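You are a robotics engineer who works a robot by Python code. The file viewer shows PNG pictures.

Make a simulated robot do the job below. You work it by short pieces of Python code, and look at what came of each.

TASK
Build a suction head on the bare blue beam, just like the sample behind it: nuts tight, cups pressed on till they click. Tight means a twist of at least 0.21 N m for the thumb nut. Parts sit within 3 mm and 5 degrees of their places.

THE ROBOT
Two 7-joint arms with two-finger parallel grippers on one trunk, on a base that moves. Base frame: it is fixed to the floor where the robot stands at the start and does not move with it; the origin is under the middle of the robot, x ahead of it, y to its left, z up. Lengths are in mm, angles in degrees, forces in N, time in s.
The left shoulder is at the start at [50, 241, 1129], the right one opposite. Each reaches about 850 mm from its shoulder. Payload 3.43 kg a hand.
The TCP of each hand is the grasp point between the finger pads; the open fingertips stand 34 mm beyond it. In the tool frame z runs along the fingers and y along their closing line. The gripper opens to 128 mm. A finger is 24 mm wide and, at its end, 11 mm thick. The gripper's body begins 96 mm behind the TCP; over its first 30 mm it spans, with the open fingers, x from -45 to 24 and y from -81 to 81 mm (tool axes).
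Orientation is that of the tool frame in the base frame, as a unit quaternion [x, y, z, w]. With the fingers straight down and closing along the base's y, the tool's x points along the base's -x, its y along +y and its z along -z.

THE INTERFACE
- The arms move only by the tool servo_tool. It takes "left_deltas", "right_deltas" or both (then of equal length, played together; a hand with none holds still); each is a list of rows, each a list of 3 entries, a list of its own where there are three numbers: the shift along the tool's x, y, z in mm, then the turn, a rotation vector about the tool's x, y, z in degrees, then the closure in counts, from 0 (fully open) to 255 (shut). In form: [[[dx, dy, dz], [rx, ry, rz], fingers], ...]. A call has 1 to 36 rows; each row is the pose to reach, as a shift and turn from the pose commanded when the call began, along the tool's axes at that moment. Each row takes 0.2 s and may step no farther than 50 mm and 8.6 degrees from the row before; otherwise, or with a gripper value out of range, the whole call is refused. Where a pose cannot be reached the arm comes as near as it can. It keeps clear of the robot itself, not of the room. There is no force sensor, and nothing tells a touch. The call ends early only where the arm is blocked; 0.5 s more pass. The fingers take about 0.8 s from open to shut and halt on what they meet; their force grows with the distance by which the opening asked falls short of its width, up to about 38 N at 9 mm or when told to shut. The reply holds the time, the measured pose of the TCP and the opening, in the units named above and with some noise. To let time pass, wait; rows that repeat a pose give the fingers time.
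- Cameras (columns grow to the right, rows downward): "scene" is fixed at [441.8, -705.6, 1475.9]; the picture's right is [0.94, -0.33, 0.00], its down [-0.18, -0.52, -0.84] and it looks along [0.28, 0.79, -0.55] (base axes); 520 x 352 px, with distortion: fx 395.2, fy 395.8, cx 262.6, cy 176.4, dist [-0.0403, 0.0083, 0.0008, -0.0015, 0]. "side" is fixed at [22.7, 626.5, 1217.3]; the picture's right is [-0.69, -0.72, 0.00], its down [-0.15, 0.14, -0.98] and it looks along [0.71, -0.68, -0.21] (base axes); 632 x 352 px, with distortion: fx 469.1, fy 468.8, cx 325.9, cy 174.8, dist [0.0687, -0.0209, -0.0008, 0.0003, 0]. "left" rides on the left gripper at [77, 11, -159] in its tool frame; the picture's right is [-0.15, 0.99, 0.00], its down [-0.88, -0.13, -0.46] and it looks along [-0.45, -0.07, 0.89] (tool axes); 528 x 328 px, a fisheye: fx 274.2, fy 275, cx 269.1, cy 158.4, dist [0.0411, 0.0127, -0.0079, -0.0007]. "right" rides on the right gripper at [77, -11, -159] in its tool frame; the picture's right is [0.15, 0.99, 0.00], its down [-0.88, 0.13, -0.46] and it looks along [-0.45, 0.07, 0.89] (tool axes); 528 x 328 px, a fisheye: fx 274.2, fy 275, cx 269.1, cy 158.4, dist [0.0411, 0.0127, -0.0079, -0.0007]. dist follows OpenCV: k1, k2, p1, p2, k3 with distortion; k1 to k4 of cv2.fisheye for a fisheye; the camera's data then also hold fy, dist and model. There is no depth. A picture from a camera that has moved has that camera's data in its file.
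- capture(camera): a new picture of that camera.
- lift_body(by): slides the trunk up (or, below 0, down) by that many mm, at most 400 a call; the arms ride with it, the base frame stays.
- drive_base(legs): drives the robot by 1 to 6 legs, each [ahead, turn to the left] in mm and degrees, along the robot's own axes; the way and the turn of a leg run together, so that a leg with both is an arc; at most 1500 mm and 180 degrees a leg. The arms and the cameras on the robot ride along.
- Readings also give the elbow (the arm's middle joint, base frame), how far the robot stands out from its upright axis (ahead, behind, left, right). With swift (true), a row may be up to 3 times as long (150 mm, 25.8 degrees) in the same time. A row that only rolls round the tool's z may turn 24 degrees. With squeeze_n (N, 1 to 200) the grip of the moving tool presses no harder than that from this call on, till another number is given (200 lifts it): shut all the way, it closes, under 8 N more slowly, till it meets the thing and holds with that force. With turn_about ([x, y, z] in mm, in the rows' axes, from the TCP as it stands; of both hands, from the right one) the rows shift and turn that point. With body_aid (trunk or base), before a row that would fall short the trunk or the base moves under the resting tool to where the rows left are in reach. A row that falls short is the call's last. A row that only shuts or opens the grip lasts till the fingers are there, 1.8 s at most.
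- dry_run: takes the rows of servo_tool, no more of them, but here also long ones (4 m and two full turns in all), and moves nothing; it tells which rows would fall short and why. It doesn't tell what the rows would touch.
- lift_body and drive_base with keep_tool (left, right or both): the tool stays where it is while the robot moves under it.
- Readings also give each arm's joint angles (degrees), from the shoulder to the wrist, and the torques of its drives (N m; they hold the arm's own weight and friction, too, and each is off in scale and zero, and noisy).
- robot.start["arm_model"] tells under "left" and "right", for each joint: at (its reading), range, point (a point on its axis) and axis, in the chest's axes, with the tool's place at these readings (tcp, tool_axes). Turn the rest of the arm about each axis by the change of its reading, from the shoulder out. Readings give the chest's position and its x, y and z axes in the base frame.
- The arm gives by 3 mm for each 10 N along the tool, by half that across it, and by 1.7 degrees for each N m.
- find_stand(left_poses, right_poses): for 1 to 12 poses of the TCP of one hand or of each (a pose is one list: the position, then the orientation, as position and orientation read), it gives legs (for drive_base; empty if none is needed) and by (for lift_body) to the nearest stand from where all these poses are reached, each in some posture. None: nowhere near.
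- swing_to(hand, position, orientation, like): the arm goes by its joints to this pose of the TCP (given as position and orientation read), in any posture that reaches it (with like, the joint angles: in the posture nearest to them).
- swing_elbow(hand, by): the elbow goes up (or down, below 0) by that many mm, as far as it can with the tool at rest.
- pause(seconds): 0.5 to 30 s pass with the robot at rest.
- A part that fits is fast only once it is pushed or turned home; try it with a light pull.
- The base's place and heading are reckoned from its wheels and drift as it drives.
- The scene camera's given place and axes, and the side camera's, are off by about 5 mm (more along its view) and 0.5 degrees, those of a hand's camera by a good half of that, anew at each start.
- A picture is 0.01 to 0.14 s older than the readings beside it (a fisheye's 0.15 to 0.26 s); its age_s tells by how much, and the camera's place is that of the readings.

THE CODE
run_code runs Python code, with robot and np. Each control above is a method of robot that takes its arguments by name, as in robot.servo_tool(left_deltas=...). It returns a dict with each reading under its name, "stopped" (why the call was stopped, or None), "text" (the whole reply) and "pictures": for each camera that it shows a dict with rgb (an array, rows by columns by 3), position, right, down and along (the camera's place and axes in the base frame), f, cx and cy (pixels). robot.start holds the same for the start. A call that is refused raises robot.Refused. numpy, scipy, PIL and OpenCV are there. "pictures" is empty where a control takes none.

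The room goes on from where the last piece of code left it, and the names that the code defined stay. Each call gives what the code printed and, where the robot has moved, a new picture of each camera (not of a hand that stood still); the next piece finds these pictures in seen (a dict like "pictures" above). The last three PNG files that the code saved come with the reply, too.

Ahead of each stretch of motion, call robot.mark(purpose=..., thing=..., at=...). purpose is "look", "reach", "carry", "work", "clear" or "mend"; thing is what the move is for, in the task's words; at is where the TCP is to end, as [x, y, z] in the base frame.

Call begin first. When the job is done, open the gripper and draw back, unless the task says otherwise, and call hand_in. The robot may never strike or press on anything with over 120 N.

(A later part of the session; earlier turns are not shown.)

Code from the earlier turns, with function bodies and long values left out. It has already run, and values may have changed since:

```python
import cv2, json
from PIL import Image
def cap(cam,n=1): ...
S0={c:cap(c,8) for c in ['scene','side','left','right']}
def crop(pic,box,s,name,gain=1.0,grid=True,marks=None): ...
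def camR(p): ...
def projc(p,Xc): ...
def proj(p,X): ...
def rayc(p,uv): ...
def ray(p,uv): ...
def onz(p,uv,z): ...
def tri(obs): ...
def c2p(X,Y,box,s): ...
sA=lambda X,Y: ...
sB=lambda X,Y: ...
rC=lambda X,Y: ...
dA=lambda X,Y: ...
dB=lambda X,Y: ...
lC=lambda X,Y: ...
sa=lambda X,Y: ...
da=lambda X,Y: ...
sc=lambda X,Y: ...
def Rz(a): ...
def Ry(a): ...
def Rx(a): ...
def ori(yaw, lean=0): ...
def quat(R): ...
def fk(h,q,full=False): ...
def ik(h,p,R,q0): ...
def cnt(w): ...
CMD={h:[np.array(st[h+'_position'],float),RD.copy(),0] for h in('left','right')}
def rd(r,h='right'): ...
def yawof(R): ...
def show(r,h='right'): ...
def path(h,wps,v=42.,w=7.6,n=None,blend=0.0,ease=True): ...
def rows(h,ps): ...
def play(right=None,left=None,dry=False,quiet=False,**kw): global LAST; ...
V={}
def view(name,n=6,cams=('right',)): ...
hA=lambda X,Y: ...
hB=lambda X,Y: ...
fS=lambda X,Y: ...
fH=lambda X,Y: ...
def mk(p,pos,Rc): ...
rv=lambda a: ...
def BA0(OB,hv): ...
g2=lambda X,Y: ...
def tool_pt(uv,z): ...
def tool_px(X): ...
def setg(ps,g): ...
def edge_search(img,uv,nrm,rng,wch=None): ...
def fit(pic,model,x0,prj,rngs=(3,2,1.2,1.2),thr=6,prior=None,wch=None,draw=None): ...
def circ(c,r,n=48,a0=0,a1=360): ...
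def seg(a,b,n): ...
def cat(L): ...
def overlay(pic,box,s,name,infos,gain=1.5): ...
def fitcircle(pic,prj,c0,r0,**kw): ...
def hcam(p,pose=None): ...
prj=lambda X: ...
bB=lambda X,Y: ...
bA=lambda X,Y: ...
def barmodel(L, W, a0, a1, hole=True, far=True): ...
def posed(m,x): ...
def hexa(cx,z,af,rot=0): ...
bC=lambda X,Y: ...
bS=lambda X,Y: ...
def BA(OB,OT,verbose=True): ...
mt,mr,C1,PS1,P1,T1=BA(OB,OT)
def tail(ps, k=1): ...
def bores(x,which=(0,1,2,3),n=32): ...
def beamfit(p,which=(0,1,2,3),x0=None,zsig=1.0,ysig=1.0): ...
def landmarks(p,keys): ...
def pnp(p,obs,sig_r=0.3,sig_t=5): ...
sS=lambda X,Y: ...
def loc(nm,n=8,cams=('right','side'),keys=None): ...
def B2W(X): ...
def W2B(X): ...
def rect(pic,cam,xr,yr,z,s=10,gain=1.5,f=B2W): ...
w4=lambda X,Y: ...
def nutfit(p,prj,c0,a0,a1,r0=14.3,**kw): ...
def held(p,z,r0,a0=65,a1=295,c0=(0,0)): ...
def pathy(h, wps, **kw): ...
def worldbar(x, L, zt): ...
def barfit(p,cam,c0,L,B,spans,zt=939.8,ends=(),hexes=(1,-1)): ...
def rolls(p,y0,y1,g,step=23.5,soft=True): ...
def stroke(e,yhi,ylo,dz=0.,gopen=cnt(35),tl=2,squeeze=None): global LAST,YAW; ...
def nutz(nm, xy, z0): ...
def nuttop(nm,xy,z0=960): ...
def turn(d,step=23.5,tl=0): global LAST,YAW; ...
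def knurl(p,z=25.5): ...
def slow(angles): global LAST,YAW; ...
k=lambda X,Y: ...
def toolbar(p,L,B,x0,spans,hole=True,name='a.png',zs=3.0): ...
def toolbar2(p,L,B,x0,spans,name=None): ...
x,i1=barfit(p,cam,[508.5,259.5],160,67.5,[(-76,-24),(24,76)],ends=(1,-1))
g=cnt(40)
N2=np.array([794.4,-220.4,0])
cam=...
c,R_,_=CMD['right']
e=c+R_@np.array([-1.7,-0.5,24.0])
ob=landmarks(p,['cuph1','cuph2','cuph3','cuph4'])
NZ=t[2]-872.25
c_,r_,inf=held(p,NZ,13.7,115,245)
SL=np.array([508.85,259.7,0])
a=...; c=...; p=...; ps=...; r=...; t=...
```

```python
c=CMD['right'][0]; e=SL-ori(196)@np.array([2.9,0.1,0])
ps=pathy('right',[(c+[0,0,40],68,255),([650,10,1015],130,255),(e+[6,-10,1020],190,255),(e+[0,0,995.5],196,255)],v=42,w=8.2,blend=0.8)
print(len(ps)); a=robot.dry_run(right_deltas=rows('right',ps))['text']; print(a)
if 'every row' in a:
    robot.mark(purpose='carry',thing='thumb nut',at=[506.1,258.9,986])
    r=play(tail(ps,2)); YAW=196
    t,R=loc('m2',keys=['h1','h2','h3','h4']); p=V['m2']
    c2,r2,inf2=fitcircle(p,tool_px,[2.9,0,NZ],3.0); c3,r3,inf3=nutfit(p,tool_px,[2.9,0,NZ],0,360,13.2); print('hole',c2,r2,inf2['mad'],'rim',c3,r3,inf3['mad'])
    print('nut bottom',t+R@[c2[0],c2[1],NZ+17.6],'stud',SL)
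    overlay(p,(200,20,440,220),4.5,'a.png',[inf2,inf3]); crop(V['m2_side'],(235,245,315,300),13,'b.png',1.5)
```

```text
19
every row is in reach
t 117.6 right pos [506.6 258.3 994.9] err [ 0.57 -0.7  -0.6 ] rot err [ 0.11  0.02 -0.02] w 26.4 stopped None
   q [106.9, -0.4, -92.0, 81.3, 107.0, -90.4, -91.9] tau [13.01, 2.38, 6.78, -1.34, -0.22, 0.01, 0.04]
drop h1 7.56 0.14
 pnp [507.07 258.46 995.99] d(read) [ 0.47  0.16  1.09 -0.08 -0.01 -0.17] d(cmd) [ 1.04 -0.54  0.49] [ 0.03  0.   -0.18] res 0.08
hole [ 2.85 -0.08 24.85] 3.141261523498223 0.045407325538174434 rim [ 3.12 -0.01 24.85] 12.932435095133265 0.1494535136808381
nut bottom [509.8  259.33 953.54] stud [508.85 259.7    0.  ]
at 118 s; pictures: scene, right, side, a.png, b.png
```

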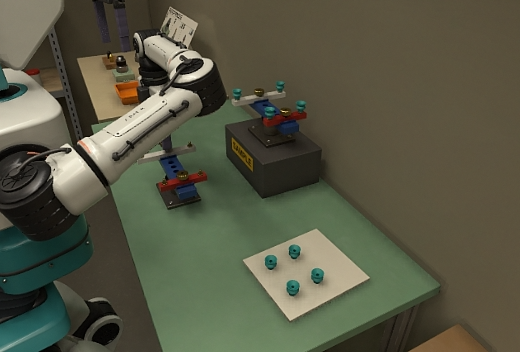

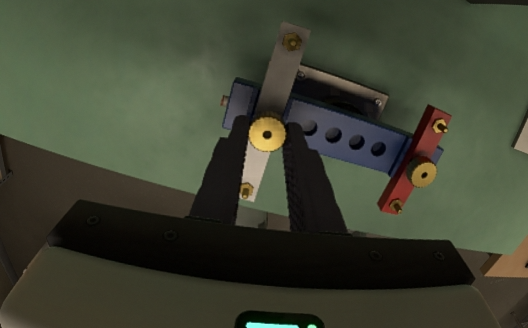

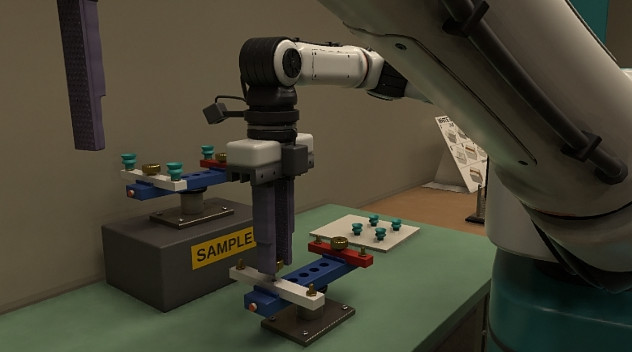

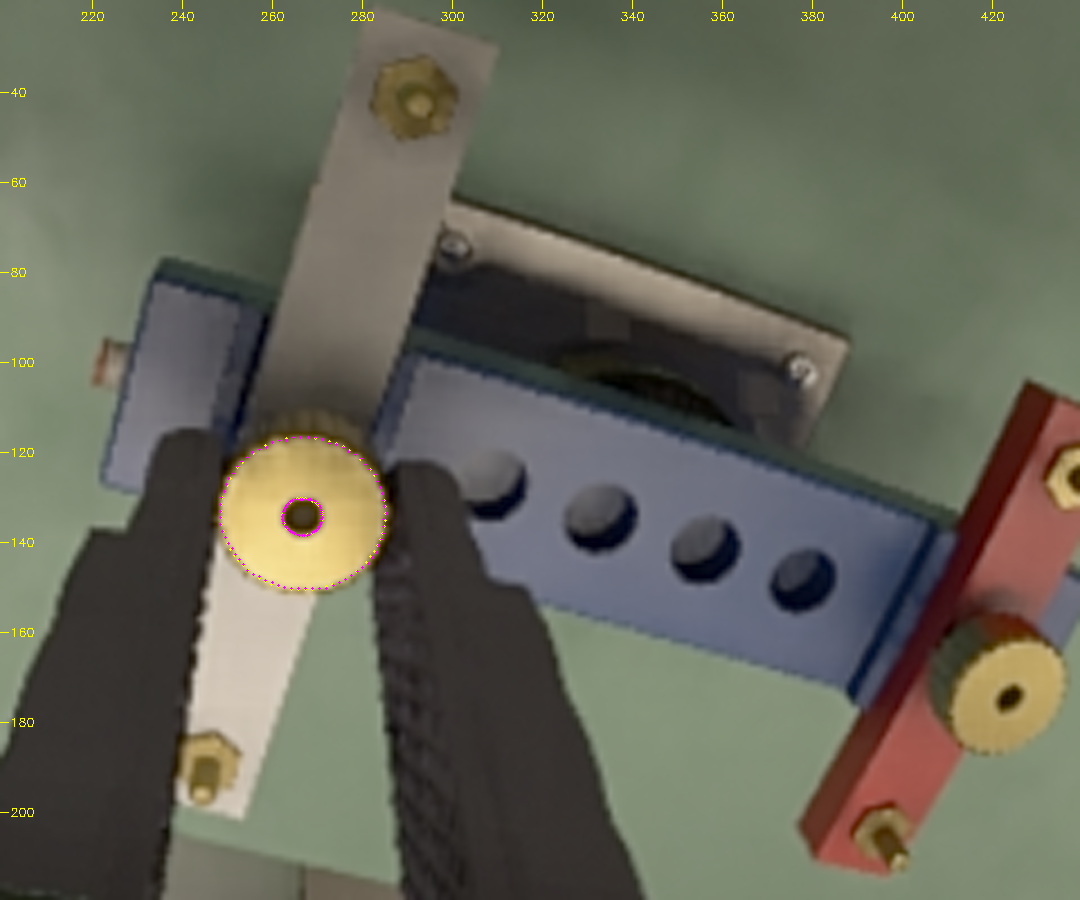

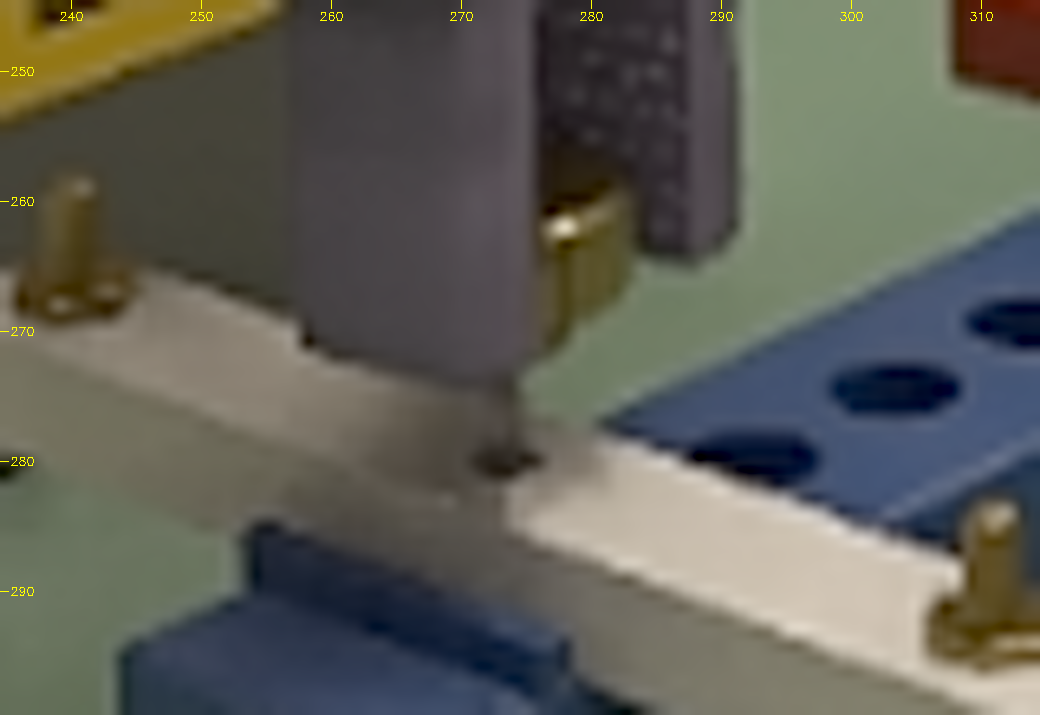

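```python
c=CMD['right'][0]; e=c+[-0.95,0.35,0]
ps=path('right',[(e+[0,0,-1.8],ori(196),255),(e+[0,0,-10.3],ori(196),255)],v=3,blend=0.3)
r=play(tail(ps,1)); print(len(ps))
t,R=loc('m3',keys=['h2','h3','h4']); p=V['m3']
c2,r2,inf2=fitcircle(p,tool_px,[2.9,0,NZ],3.0); print('hole',c2,r2,inf2['mad']); print('nut bottom',t+R@[c2[0],c2[1],NZ+17.6])
crop(V['m3_side'],(235,245,315,300),13,'b.png',1.5)
```

```text
t 119.1 right pos [504.3 258.7 986.5] err [-0.78 -0.65  1.3 ] rot err [ 0.    0.   -0.13] w 26.4 stopped None
   q [105.9, -0.7, -92.5, 81.5, 106.2, -89.8, -91.6] tau [11.49, 1.09, 5.35, -1.7, -0.55, 0.53, -0.02]
6
 pnp [506.01 259.05 986.65] d(read) [ 1.71  0.35  0.15  0.01 -0.01  0.18] d(cmd) [ 0.93 -0.29  1.45] [ 0.01 -0.01  0.05] res 0.05
hole [ 2.9  -0.08 24.85] 3.112165851023169 0.04378365555914687
nut bottom [508.78 259.94 944.2 ]
at 119 s; pictures: scene, right, side, b.png
```

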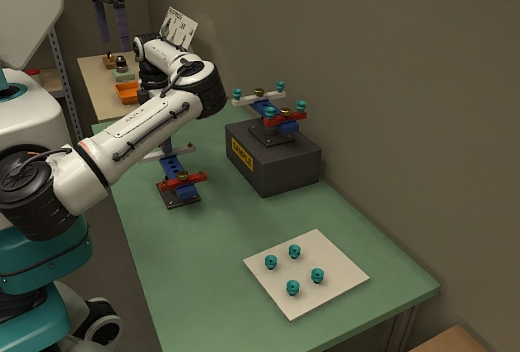

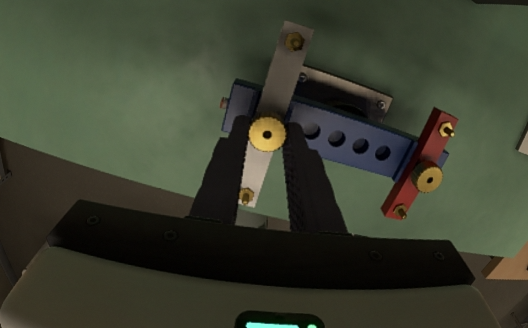

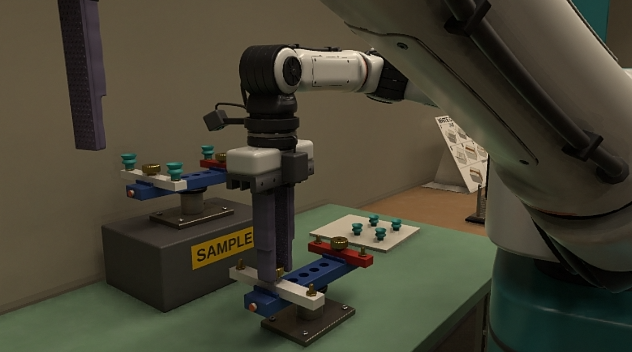

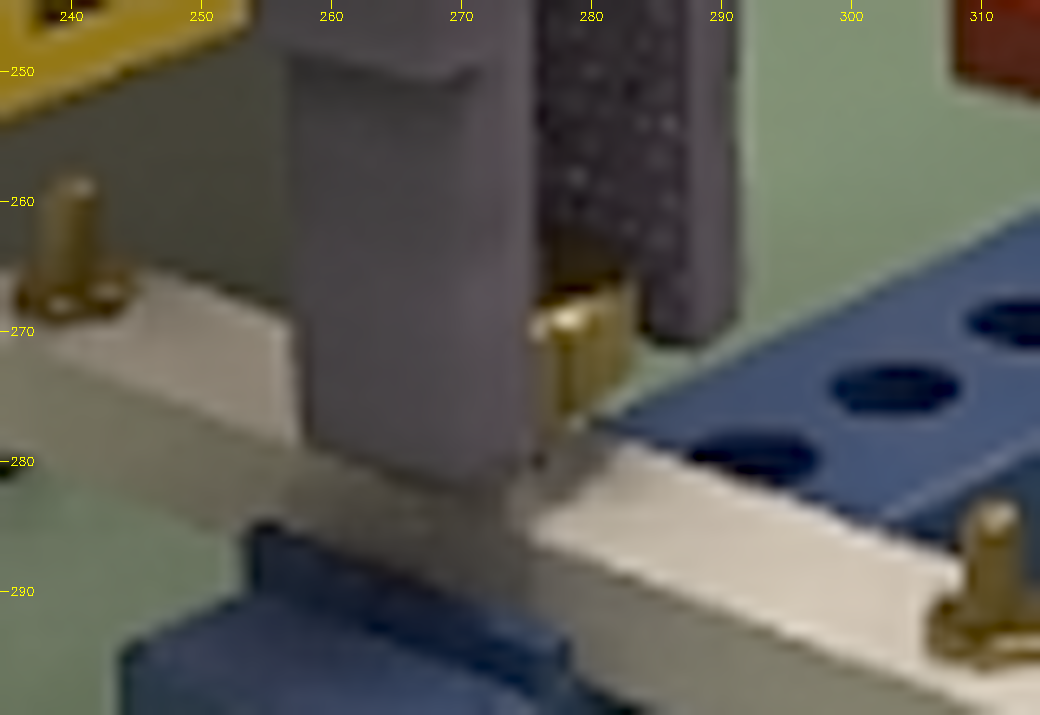

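```python
robot.mark(purpose='work',thing='thumb nut',at=[509,260.1,982])
off=np.array([4.0,0,0]); piv=CMD['right'][0]+CMD['right'][1]@off; d=254
w=np.r_[0.5,np.ones(10),0.5]; angs=d*np.cumsum(w)/w.sum(); print(np.diff(angs).max(),piv)
rr=[[[0,0,0],[0,0,float(a)],255] for a in angs]
try:
    r=robot.servo_tool(right_deltas=rr,turn_about=off.tolist())
    LAST=r; YAW-=d; CMD['right']=[piv-ori(YAW)@off,ori(YAW),255]; show(r)
    t,R=loc('m4',keys=['h1','h2','h3','h4']); nuttop('m4',SL[:2],960)
    crop(V['m4_side'],(235,245,315,300),13,'b.png',1.5)
except robot.Refused as ex: print('refused',ex)
```

```text
23.090909090909093 [508.93 260.45 985.2 ]
t 121.9 right pos [510.9 257.3 983.3] err [-0.15  0.24 -1.9 ] rot err [ 0.06  0.1  -0.41] w 26.4 stopped None
   q [129.9, -7.5, -122.1, 81.6, 139.3, -67.5, 147.8] tau [11.28, 3.91, 3.35, -4.02, -0.38, 0.48, 0.03]
drop h1 7.18 0.13
numpy/_core/fromnumeric.py:3860: RuntimeWarning: Mean of empty slice.
  return _methods._mean(a, axis=axis, dtype=dtype,
numpy/_core/_methods.py:144: RuntimeWarning: invalid value encountered in scalar divide
  ret = ret.dtype.type(ret / rcount)
drop h2 7.66 nan
drop h3 7.66 nan
drop h4 13.73 0.09
Traceback (most recent call last):
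  File "code29", line 7, in loc
    view(nm,n,cams); ob=landmarks(V[nm],keys or ['h1','h2','h3','h4','cuph1']); return pnp(V[nm],ob)
                                                                                       ~~~^^^^^^^^^^
  File "code28", line 16, in pnp
    s=least_squares(f,np.zeros(6),loss='soft_l1'); t,R=t0+s.x[:3],rv(s.x[3:])@R0
  File "code28", line 15, in <lambda>
    f=lambda x:np.r_[((proj(hcam(p,(t0+x[:3],rv(x[3:])@R0)),X)-U)/sg).ravel(),x[:3]/sig_t,x[3:]/sig_r]
                       ~~~~^^^^^^^^^^^^^^^^^^^^^^^^^^^^^^^^^^^
  File "code4", line 21, in proj
    return projc(p,(X-p['position'])@camR(p).T)
                    ~^~~~~~~~~~~~~~
ValueError: operands could not be broadcast together with shapes (1,0) (3,)
at 122 s; pictures: scene, right, side
```

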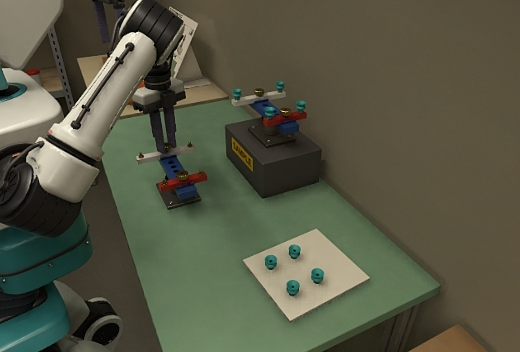

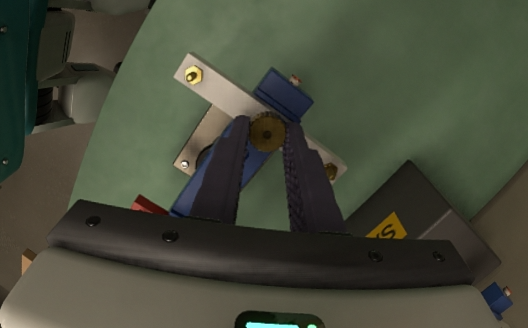

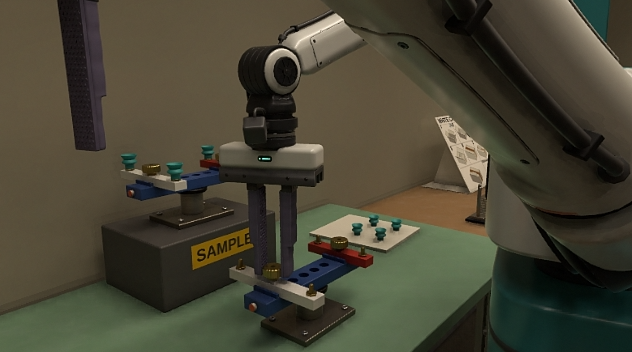

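```python
nuttop('m4',SL[:2],960)
z=985.6
for i in range(3):
    r=stroke([509.0,260.1,z],255,-60,tl=0); z-=0.88
    view('m5_%d'%i,4,('side',)); nuttop('m5_%d'%i,SL[:2],959.5-0.87*i)
    if abs(r['right_joint torques'][6])>0.2 or r['stopped']: break
Image.fromarray(np.hstack([crop(V[k+'_side'],(256,255,290,290),8,None,1.6) for k in('m4','m5_0','m5_1','m5_2')])).save('b.png')
```

```text
m4 far rim z 960.49 mad 0.09 bore z 960.71
31 rows
t 130.2 right pos [508.2 260.5 982.7] err [-0.8  0.4 -2.9] rot err [-0.1   0.06 -0.  ] w 27.1 stopped None
   q [128.7, -7.8, -121.0, 81.0, 137.7, -68.1, 150.5] tau [13.66, 5.3, 3.85, -5.11, -0.74, -0.16, 0.03]
m5_0 far rim z 959.46 mad 0.19 bore z 959.61
31 rows
t 138.2 right pos [508.2 260.2 982. ] err [-0.8   0.1  -2.72] rot err [-0.14  0.21 -0.26] w 27.1 stopped None
   q [128.3, -7.8, -120.7, 80.8, 137.4, -68.5, 150.9] tau [14.38, 5.43, 4.94, -5.92, -0.58, 0.32, 0.01]
m5_1 far rim z 958.62 mad 0.09 bore z 958.84
31 rows
t 146.0 right pos [508.6 259.3 981.2] err [-0.4  -0.8  -2.64] rot err [ 0.16  0.04 -0.16] w 26.3 stopped None
   q [127.9, -7.1, -120.0, 81.4, 136.2, -68.5, 151.5] tau [14.55, 6.18, 4.26, -5.27, -0.71, -0.15, 0.05]
m5_2 far rim z 957.59 mad 0.05 bore z 958.31
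at 146 s; pictures: scene, right, side, b.png
```

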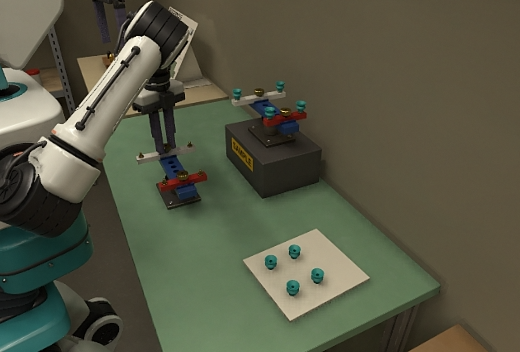

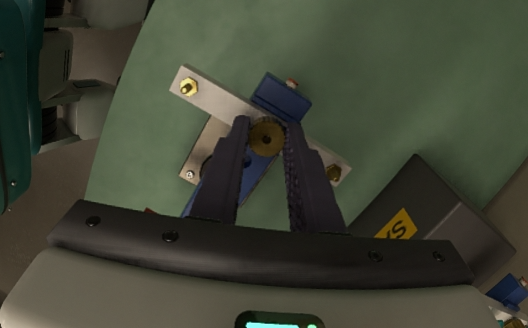

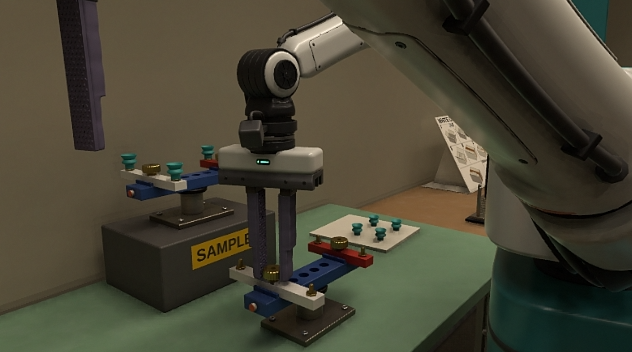

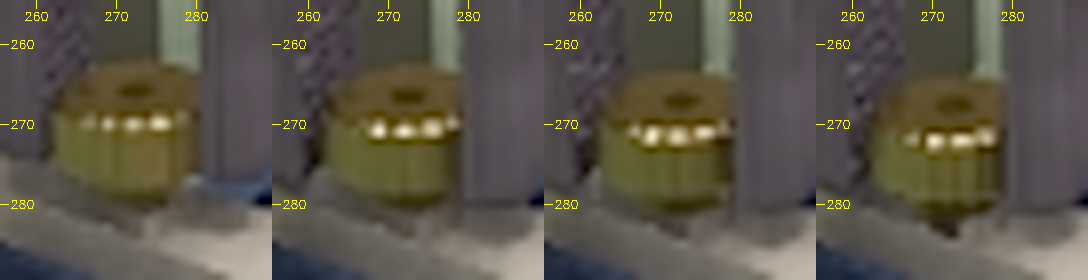

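```python
r=stroke([509.0,260.1,983.2],262,7,tl=0,squeeze=200)
while r['right_joint torques'][6]<0.36 and YAW>-60 and not r['stopped']:
    r=slow([8,14])
print(YAW)
view('m6',8,('side','right')); nuttop('m6',SL[:2],957)
crop(V['m6_side'],(235,245,315,300),13,'b.png',1.5)
```

```text
29 rows
t 153.5 right pos [506.8 258.6 980.6] err [-2.2 -1.5 -2.6] rot err [-0.01  0.23 -0.  ] w 25.9 stopped None
   q [119.3, -3.4, -109.6, 81.1, 123.5, -76.1, 90.5] tau [13.75, 4.32, 5.21, -4.65, -0.83, -0.02, 0.15]
t 154.3 right pos [506.8 258.9 980.6] err [-2.2 -1.2 -2.6] rot err [-0.22  0.13  0.23] w 25.9 stopped None
   q [120.4, -3.9, -110.9, 81.0, 125.0, -75.2, 103.8] tau [14.6, 4.65, 5.76, -4.99, -0.73, 0.05, 0.35]
t 155.0 right pos [508.1 260.1 981. ] err [-0.9  0.  -2.2] rot err [0.06 0.34 0.61] w 26.2 stopped None
   q [122.0, -4.5, -113.2, 81.0, 127.6, -73.4, 116.0] tau [13.93, 4.49, 5.12, -5.21, -0.41, 0.36, 0.58]
-21
m6 far rim z 957.18 mad 0.12 bore z 957.39
at 155 s; pictures: scene, right, side, b.png
```

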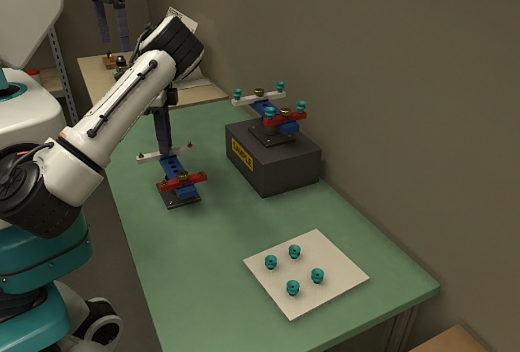

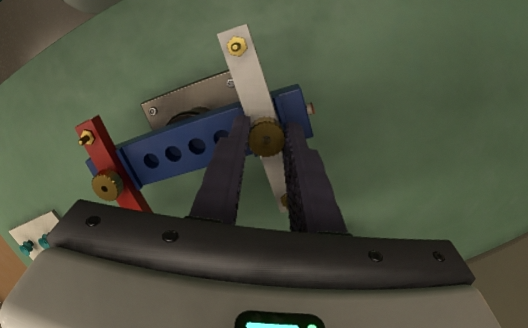

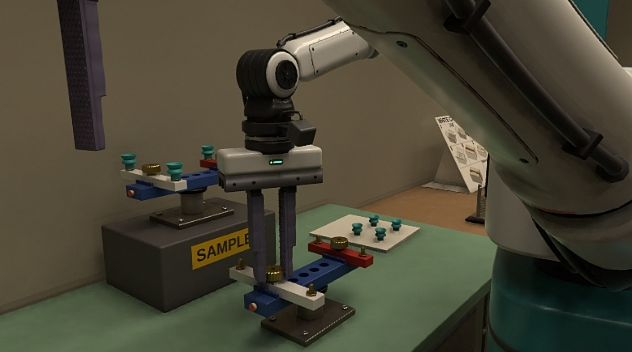

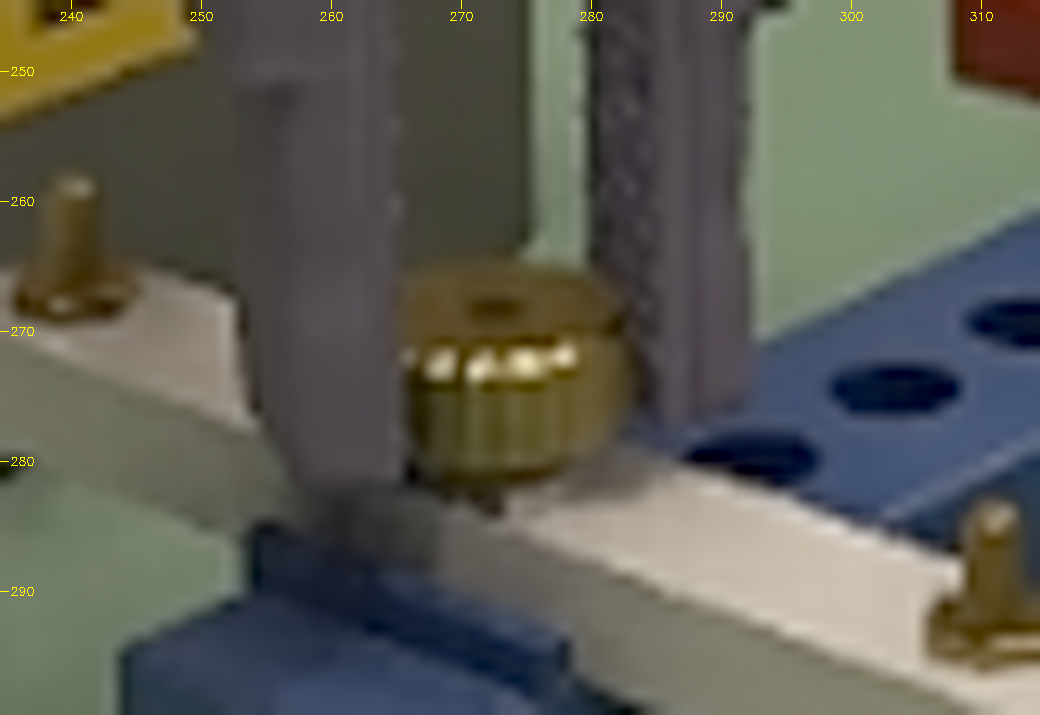

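```python
p=V['m6']; p['cam']=hcam(p,(p['tcp'][0]+[0,0,2],rv([0,0,1.5])@p['tcp'][1])); ob=landmarks(p,['h2','h3','h4']); pnp(p,ob)
d8=np.array([np.cos(np.radians(7.85)),np.sin(np.radians(7.85)),0]); dw=np.array([np.cos(np.radians(7.75)),np.sin(np.radians(7.75)),0])
BARB={'RN':np.array([529.1,110.8,0])-45*d8,'RF':np.array([529.1,110.8,0])+45*d8,'WN':np.array([508.5,259.55,0])-67.5*dw,'WF':np.array([508.5,259.55,0])+67.5*dw}
def tile(nm,xy,z,h=9,s=11):
    p=V[nm]; cam=hcam(p,p['pose']); g=np.arange(-h,h,1/s); G=np.stack(np.meshgrid(g,g,indexing='ij'),-1).reshape(-1,2)
    uv=proj(cam,np.c_[G+xy[:2],np.full(len(G),z)]).reshape(len(g),len(g),2).astype(np.float32)
    c=cv2.remap(p['rgbf'],uv[...,0],uv[...,1],cv2.INTER_CUBIC); c=np.ascontiguousarray(np.clip(255*(np.clip(c,0,255)/255)**(1/1.6),0,255).astype(np.uint8))
    m=int(h*s); cv2.drawMarker(c,(m,m),(255,0,255),cv2.MARKER_CROSS,7,1); cv2.circle(c,(m,m),int(3*s),(0,255,255),1); cv2.putText(c,nm,(3,12),cv2.FONT_HERSHEY_SIMPLEX,0.45,(255,255,255),1)
    return c
vs={'RN':['b6','n2','n6','w5','w8','m2'],'RF':['b6','n2','n4','w5','w8','m2'],'WN':['w8','m2','m3','m6','w8','w8'],'WF':['w8','m2','m3','m6','w8','w8']}
Image.fromarray(np.vstack([np.hstack([tile(n,BARB[k],953.1) for n in vs[k]]) for k in BARB])).save('a.png')
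print(BARB)
p=V['m1']; cam=hcam(p,p['pose']); infs=[]
for k in('cuph2','cuph4'):
    for z in (879,880,881):
        c,r_,inf=fitcircle(p,lambda X:proj(cam,X),np.r_[P1[k][:2],z],12.5,rngs=(2,1.2,1)); print(k,z,c-P1[k],r_,inf['mad'])
crop(p,(320,40,470,215),6,'b.png',1.4)
crop(S0['side'],(160,155,190,186),28,'c.png',1.4)
```

```text
pnp [507.68 260.59 982.79] d(read) [-0.42  0.49  1.79 -0.18 -0.02  2.49] d(cmd) [-1.32  0.49 -0.41] [-0.13  0.32  3.1 ] res 0.08
{'RN': array([484.52, 104.65,   0.  ]), 'RF': array([573.68, 116.95,   0.  ]), 'WN': array([441.62, 250.45,   0.  ]), 'WF': array([575.38, 268.65,   0.  ])}
cuph2 879 [-0.12  0.11  4.99] 12.66197896575599 0.09527598456831751
cuph2 880 [ 0.4  -0.24  5.99] 12.588621691861066 0.09517822277255379
cuph2 881 [ 0.92 -0.58  6.99] 12.515273302401834 0.09526267481827641
cuph4 879 [0.09 0.08 4.95] 12.635295592362665 0.07758472426538561
cuph4 880 [ 0.27 -0.34  5.95] 12.562096197678422 0.07758540103926906
cuph4 881 [ 0.46 -0.76  6.95] 12.488899457625305 0.07759685927896193
at 155 s; pictures: a.png, b.png, c.png
```

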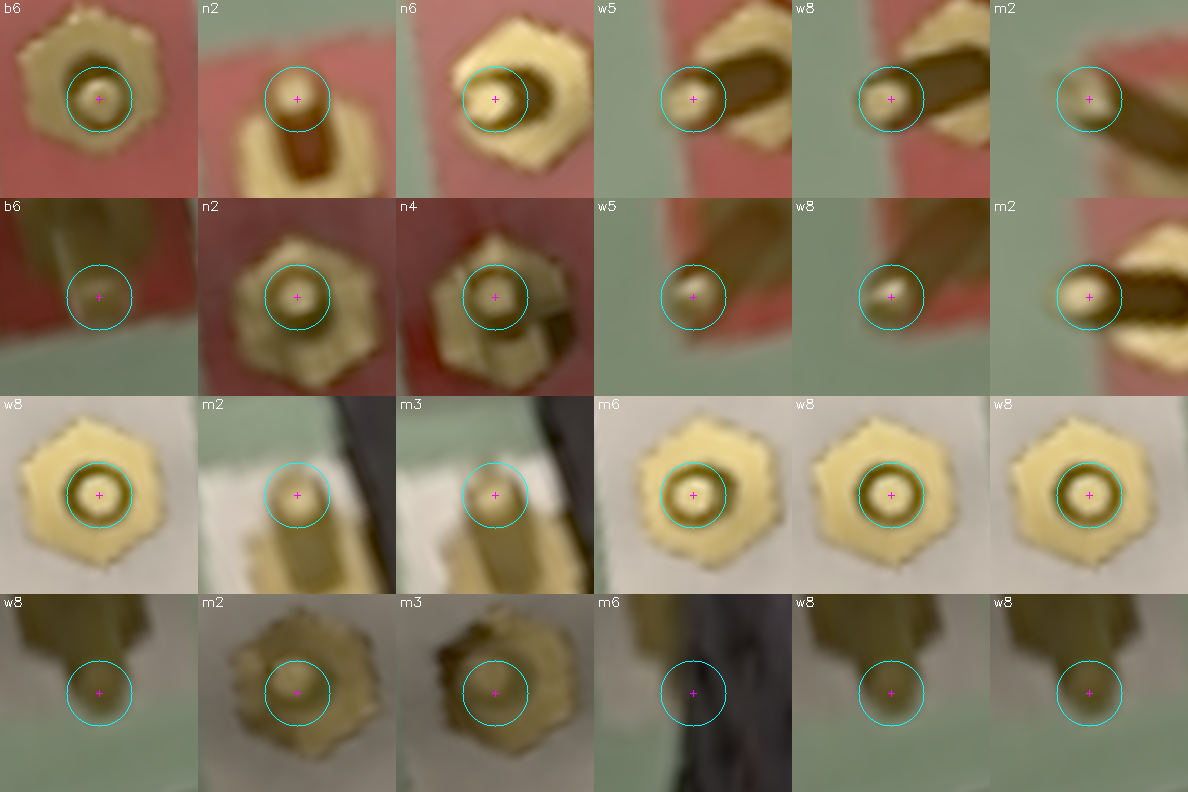

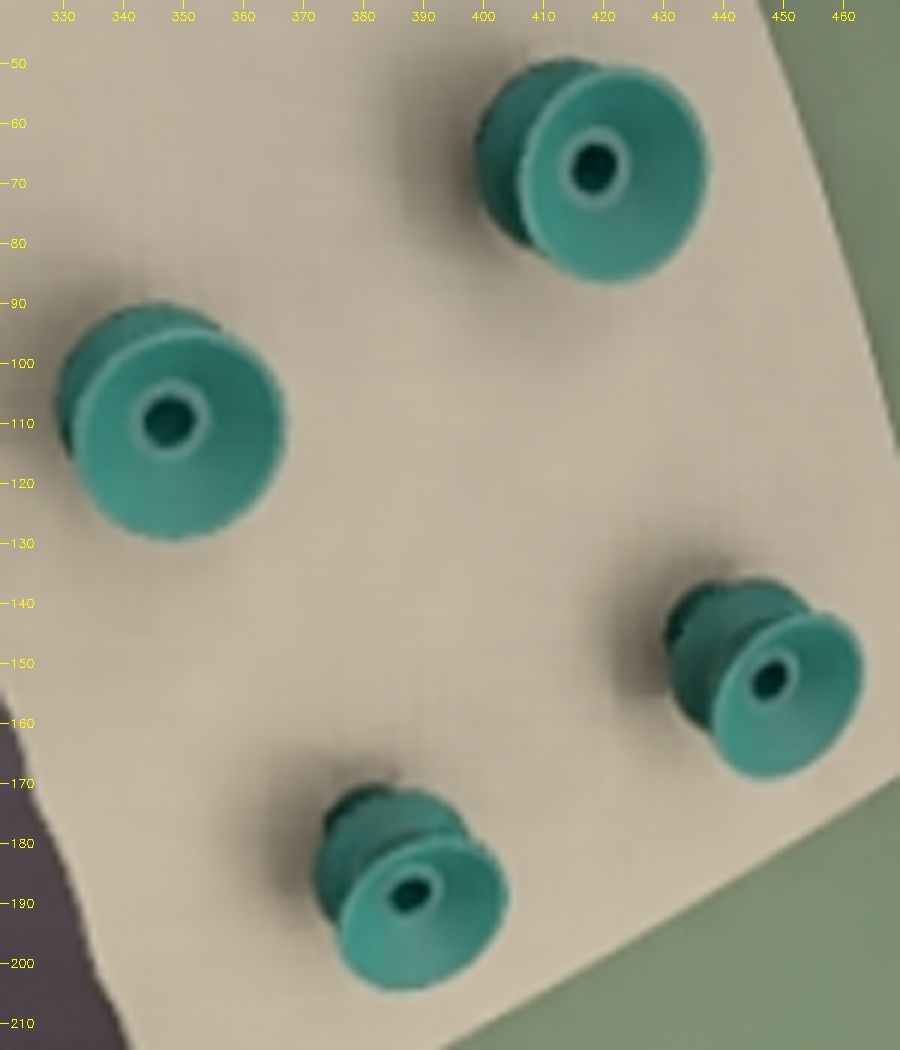

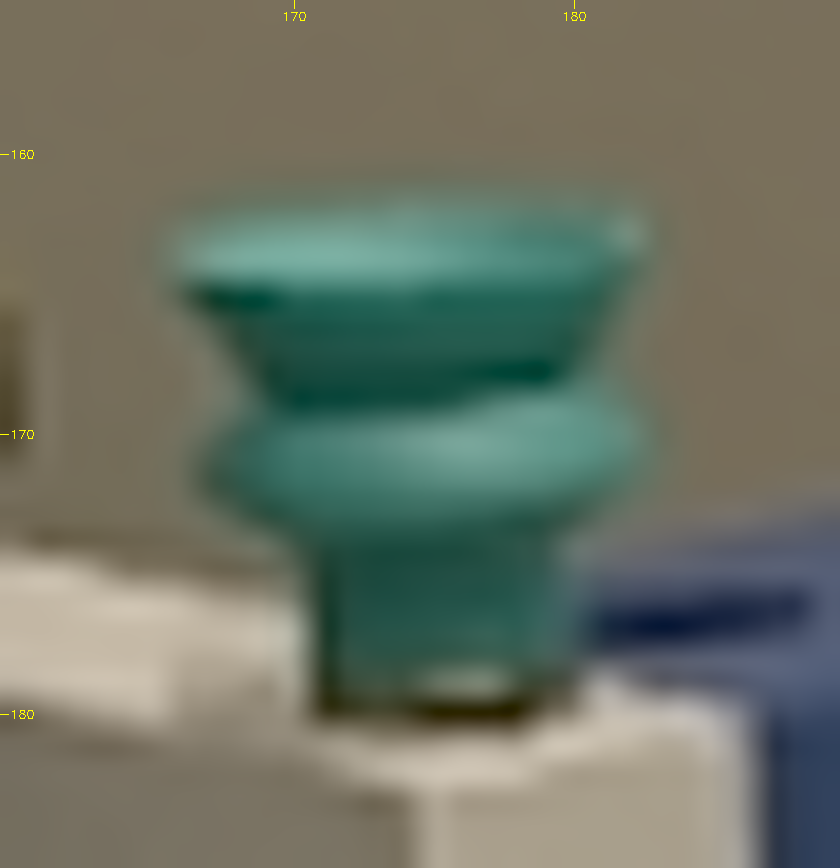

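```python
BARB={'RN':np.array([484.5,104.45,0]),'RF':np.array([573.55,116.8,0]),'WN':np.array([441.62,250.4,0]),'WF':np.array([574.85,268.4,0])}
CUPZ=879.2
def gocup(k,via,yaw=8):
    global YAW
    c=CMD['right'][0]; g=cnt(40); xy=np.r_[P1[k][:2],0]
    ps=[(c,ori(YAW),g)]+setg(pathy('right',[(np.r_[c[:2],1022],YAW+np.clip(yaw-YAW,-6,6),g)]+[(v,yaw,g) for v in via]+[(xy+[0,0,945],yaw,g),(xy+[0,0,CUPZ+18.5+2.0],yaw,g)],v=40,blend=0.6),g)
    print(len(ps),np.array([p[0] for p in ps[-6:]])); a=robot.dry_run(right_deltas=rows('right',ps))['text']
    if 'every row' not in a: print(a); return
    robot.mark(purpose='reach',thing='cup',at=ps[-1][0].round(1).tolist())
    r=play(tail(ps,1),squeeze_n=32); YAW=yaw
    return r
def cupfit(p,z0=18.5,x0=0,y0=0,name='a.png',fixz=False,arc=(100,260)):
    # rim (r 12.63) and bore (r 3.1, 5.2 below the rim) in the tool frame
    def m(x): return cat([circ([x[0],x[1],x[2]],12.63,48,*arc),circ([x[0],x[1],x[2]+5.2],3.1,24)])
    c,r_,i0=fitcircle(p,tool_px,[x0,y0,z0+5.2],3.1,rngs=(5,3,1.5,1))
    x,inf=fit(p,m,[c[0],c[1],z0],tool_px,rngs=(2,1.2,1),prior=lambda x:np.r_[(x[2]-z0)/(0.01 if fixz else 3)])
    print('cup in tool',x,'mad',round(inf['mad'],3),inf['n'],'bore only',c,round(r_,2))
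    if name: overlay(p,(225,105,310,180),10,name,[inf])
    return x,c
r=gocup('cuph1',[[610,0,1015]])
p=view('c1a',6,('right',)); crop(p,(200,90,340,200),7,'a.png',1.4)
```

```text
17 [[ 629.49  -59.17  988.02]
 [ 640.61  -92.91  972.64]
 [ 651.72 -126.64  957.25]
 [ 659.6  -150.56  935.12]
 [ 660.58 -153.51  909.06]
 [ 660.58 -153.51  899.7 ]]
t 159.2 right pos [ 659.9 -153.5  897.1] err [-0.68  0.01 -2.6 ] rot err [ 0.11  0.12 -0.09] w 40.2 stopped None
   q [118.0, 73.0, -122.5, 114.0, 95.1, -81.7, 53.0] tau [8.75, -3.59, 6.28, -0.3, -0.18, -0.09, 0.01]
at 159 s; pictures: scene, right, side, a.png
```

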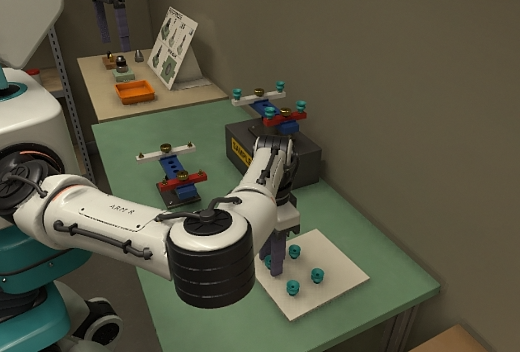

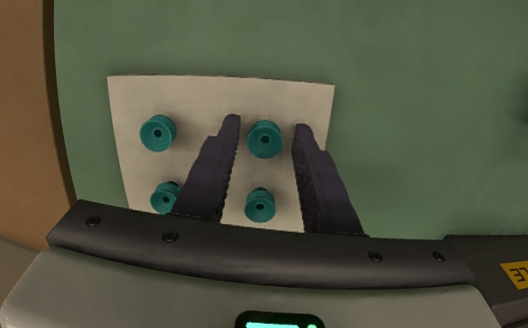

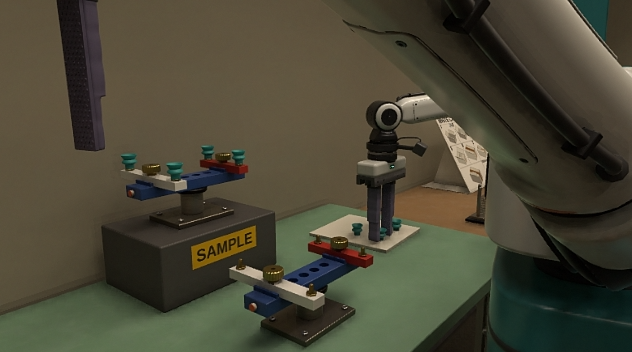

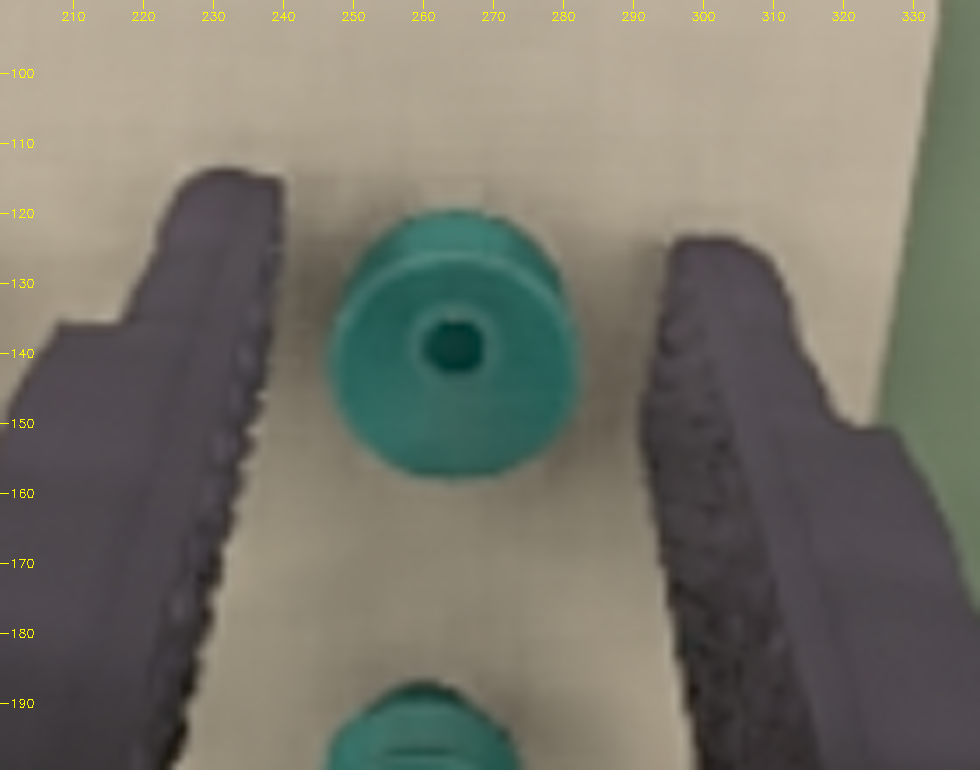

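```python
c,R_,_=CMD['right']; r=play([(c,R_,255)])
p=view('c1b',8,('right','side')); ob=landmarks(p,['cuph2','cuph3','cuph4']); t,R=pnp(p,ob,sig_r=0.15); CZ=t[2]-CUPZ; print('rim z in tool',CZ)
x,c_=cupfit(p,CZ); x,c_=cupfit(p,CZ,fixz=True)
```

```text
t 160.4 right pos [ 659.8 -153.6  897.2] err [-0.78 -0.09 -2.5 ] rot err [ 0.11  0.01 -0.09] w 23.7 stopped None
   q [118.0, 73.0, -122.5, 114.0, 95.1, -81.7, 53.0] tau [7.92, -3.75, 6.39, -0.66, -0.1, -0.03, 0.01]
 pnp [ 659.48 -153.22  898.16] d(read) [-0.32  0.38  0.96 -0.06  0.01  0.09] d(cmd) [-1.1   0.29 -1.54] [ 0.06  0.02 -0.  ] res 0.15
rim z in tool 18.964682632888298
cup in tool [-1.16  0.05 18.56] mad 0.094 67 bore only [-1.31  0.12 24.16] 3.11
cup in tool [-1.36  0.08 18.96] mad 0.104 67 bore only [-1.31  0.12 24.16] 3.11
at 160 s; pictures: scene, right, side, a.png
```

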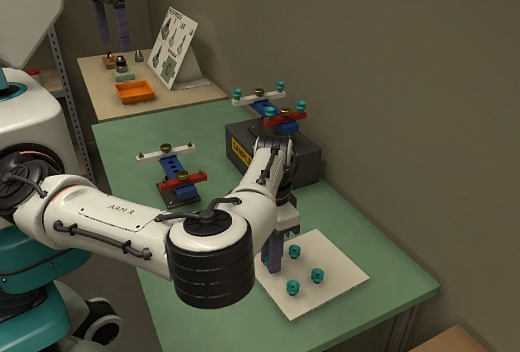

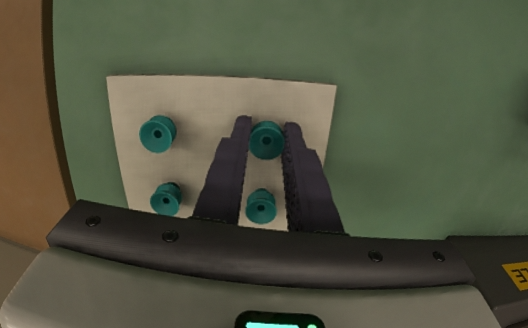

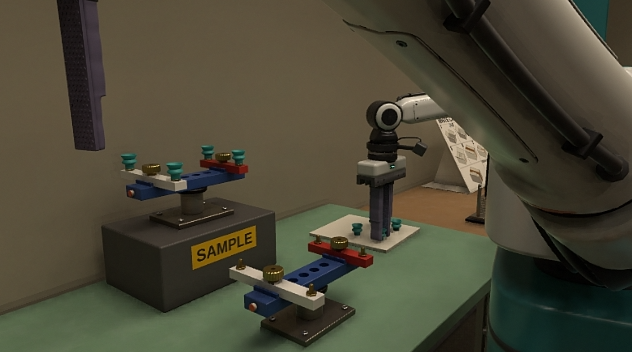

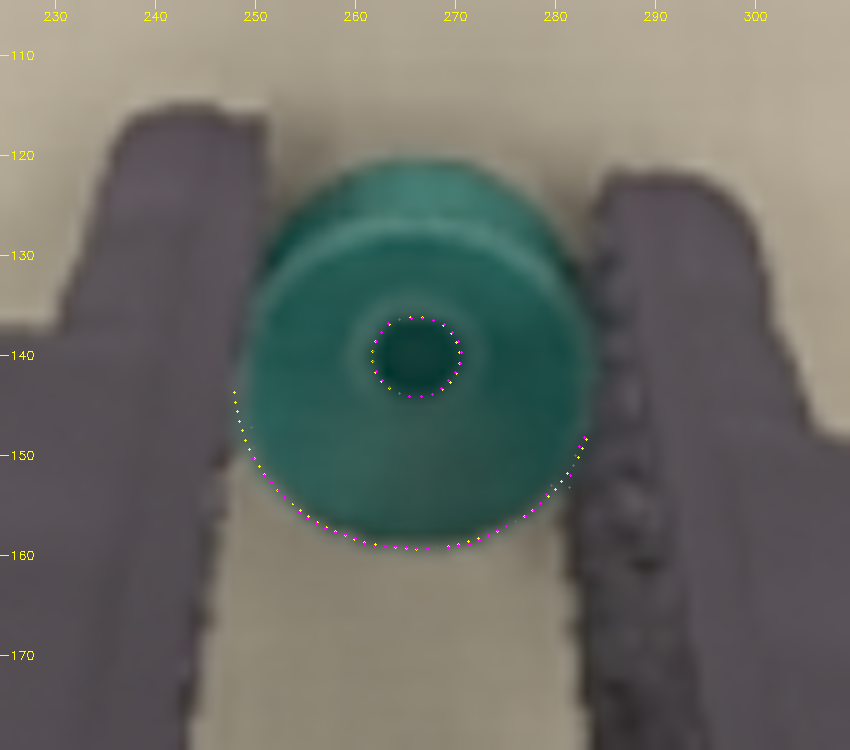

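```python
def carrycup(bk,cx,CZ,via,bias=(0,0,0),yaw=8):
    global YAW
    c=CMD['right'][0]; e=BARB[bk]-ori(yaw)@np.array([cx[0],cx[1],0])-np.array(bias,float); zh=953.1+4+CZ+24.5
    ps=pathy('right',[(c+[0,0,45],YAW,255)]+[(v,yaw,255) for v in via]+[(e+[0,0,zh+22],yaw,255),(e+[0,0,zh],yaw,255)],v=40,blend=0.6)
    a=robot.dry_run(right_deltas=rows('right',ps))['text']; print(len(ps))
    if 'every row' not in a: print(a); return
    robot.mark(purpose='carry',thing='cup',at=(e+[0,0,zh-14.3]).round(1).tolist())
    r=play(tail(ps,2)); YAW=yaw; return r
def cupstate(nm,bk,CZ,keys=('h1','h2','h3','h4'),cx=(0,0),draw=True):
    t,R=loc(nm,keys=list(keys)); p=V[nm]
    x,c_=cupfit(p,CZ,cx[0],cx[1],name=None)
    b=t+R@np.array([c_[0],c_[1],CZ+24.5]); print(nm,'cup bottom',b,'off barb',(b-BARB[bk])[:2])
    if draw:
        cam=hcam(p,p['pose']); crop(p,(100,0,440,230),3.2,'a.png',1.4,marks=proj(cam,[BARB[k]+[0,0,953.1] for k in BARB if k!=bk]))
        u=proj(C1['side'],BARB[bk]+[0,0,955])[0].astype(int); crop(V[nm+'_side'],(u[0]-30,u[1]-25,u[0]+30,u[1]+22),16,'b.png',1.5)
    return b
CX=c_[:2].copy()
r=carrycup('WF',CX,CZ,[[625,0,1018]],bias=(-1,-0.3,0.2))
b=cupstate('c1c','WF',CZ,cx=CX)
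```

```text
15
t 163.9 right pos [571.6 267.1 997.6] err [-2.97 -1.29 -2.76] rot err [ 0.11  0.01 -0.09] w 23.7 stopped None
   q [113.5, -2.6, -105.5, 67.7, 118.1, -84.7, 80.4] tau [13.62, 3.17, 5.39, -2.4, -0.2, 0.04, 0.06]
 pnp [ 571.26  267.02 1000.16] d(read) [-0.34 -0.08  2.56 -0.12 -0.01  0.06] d(cmd) [-3.3  -1.38 -0.2 ] [-0.    0.   -0.03] res 0.06
cup in tool [-0.99  0.04 18.13] mad 0.125 69 bore only [-1.29  0.13 24.16] 3.08
c1c cup bottom [572.52 267.32 956.7 ] off barb [-2.33 -1.08]
at 164 s; pictures: scene, right, side, a.png, b.png
```

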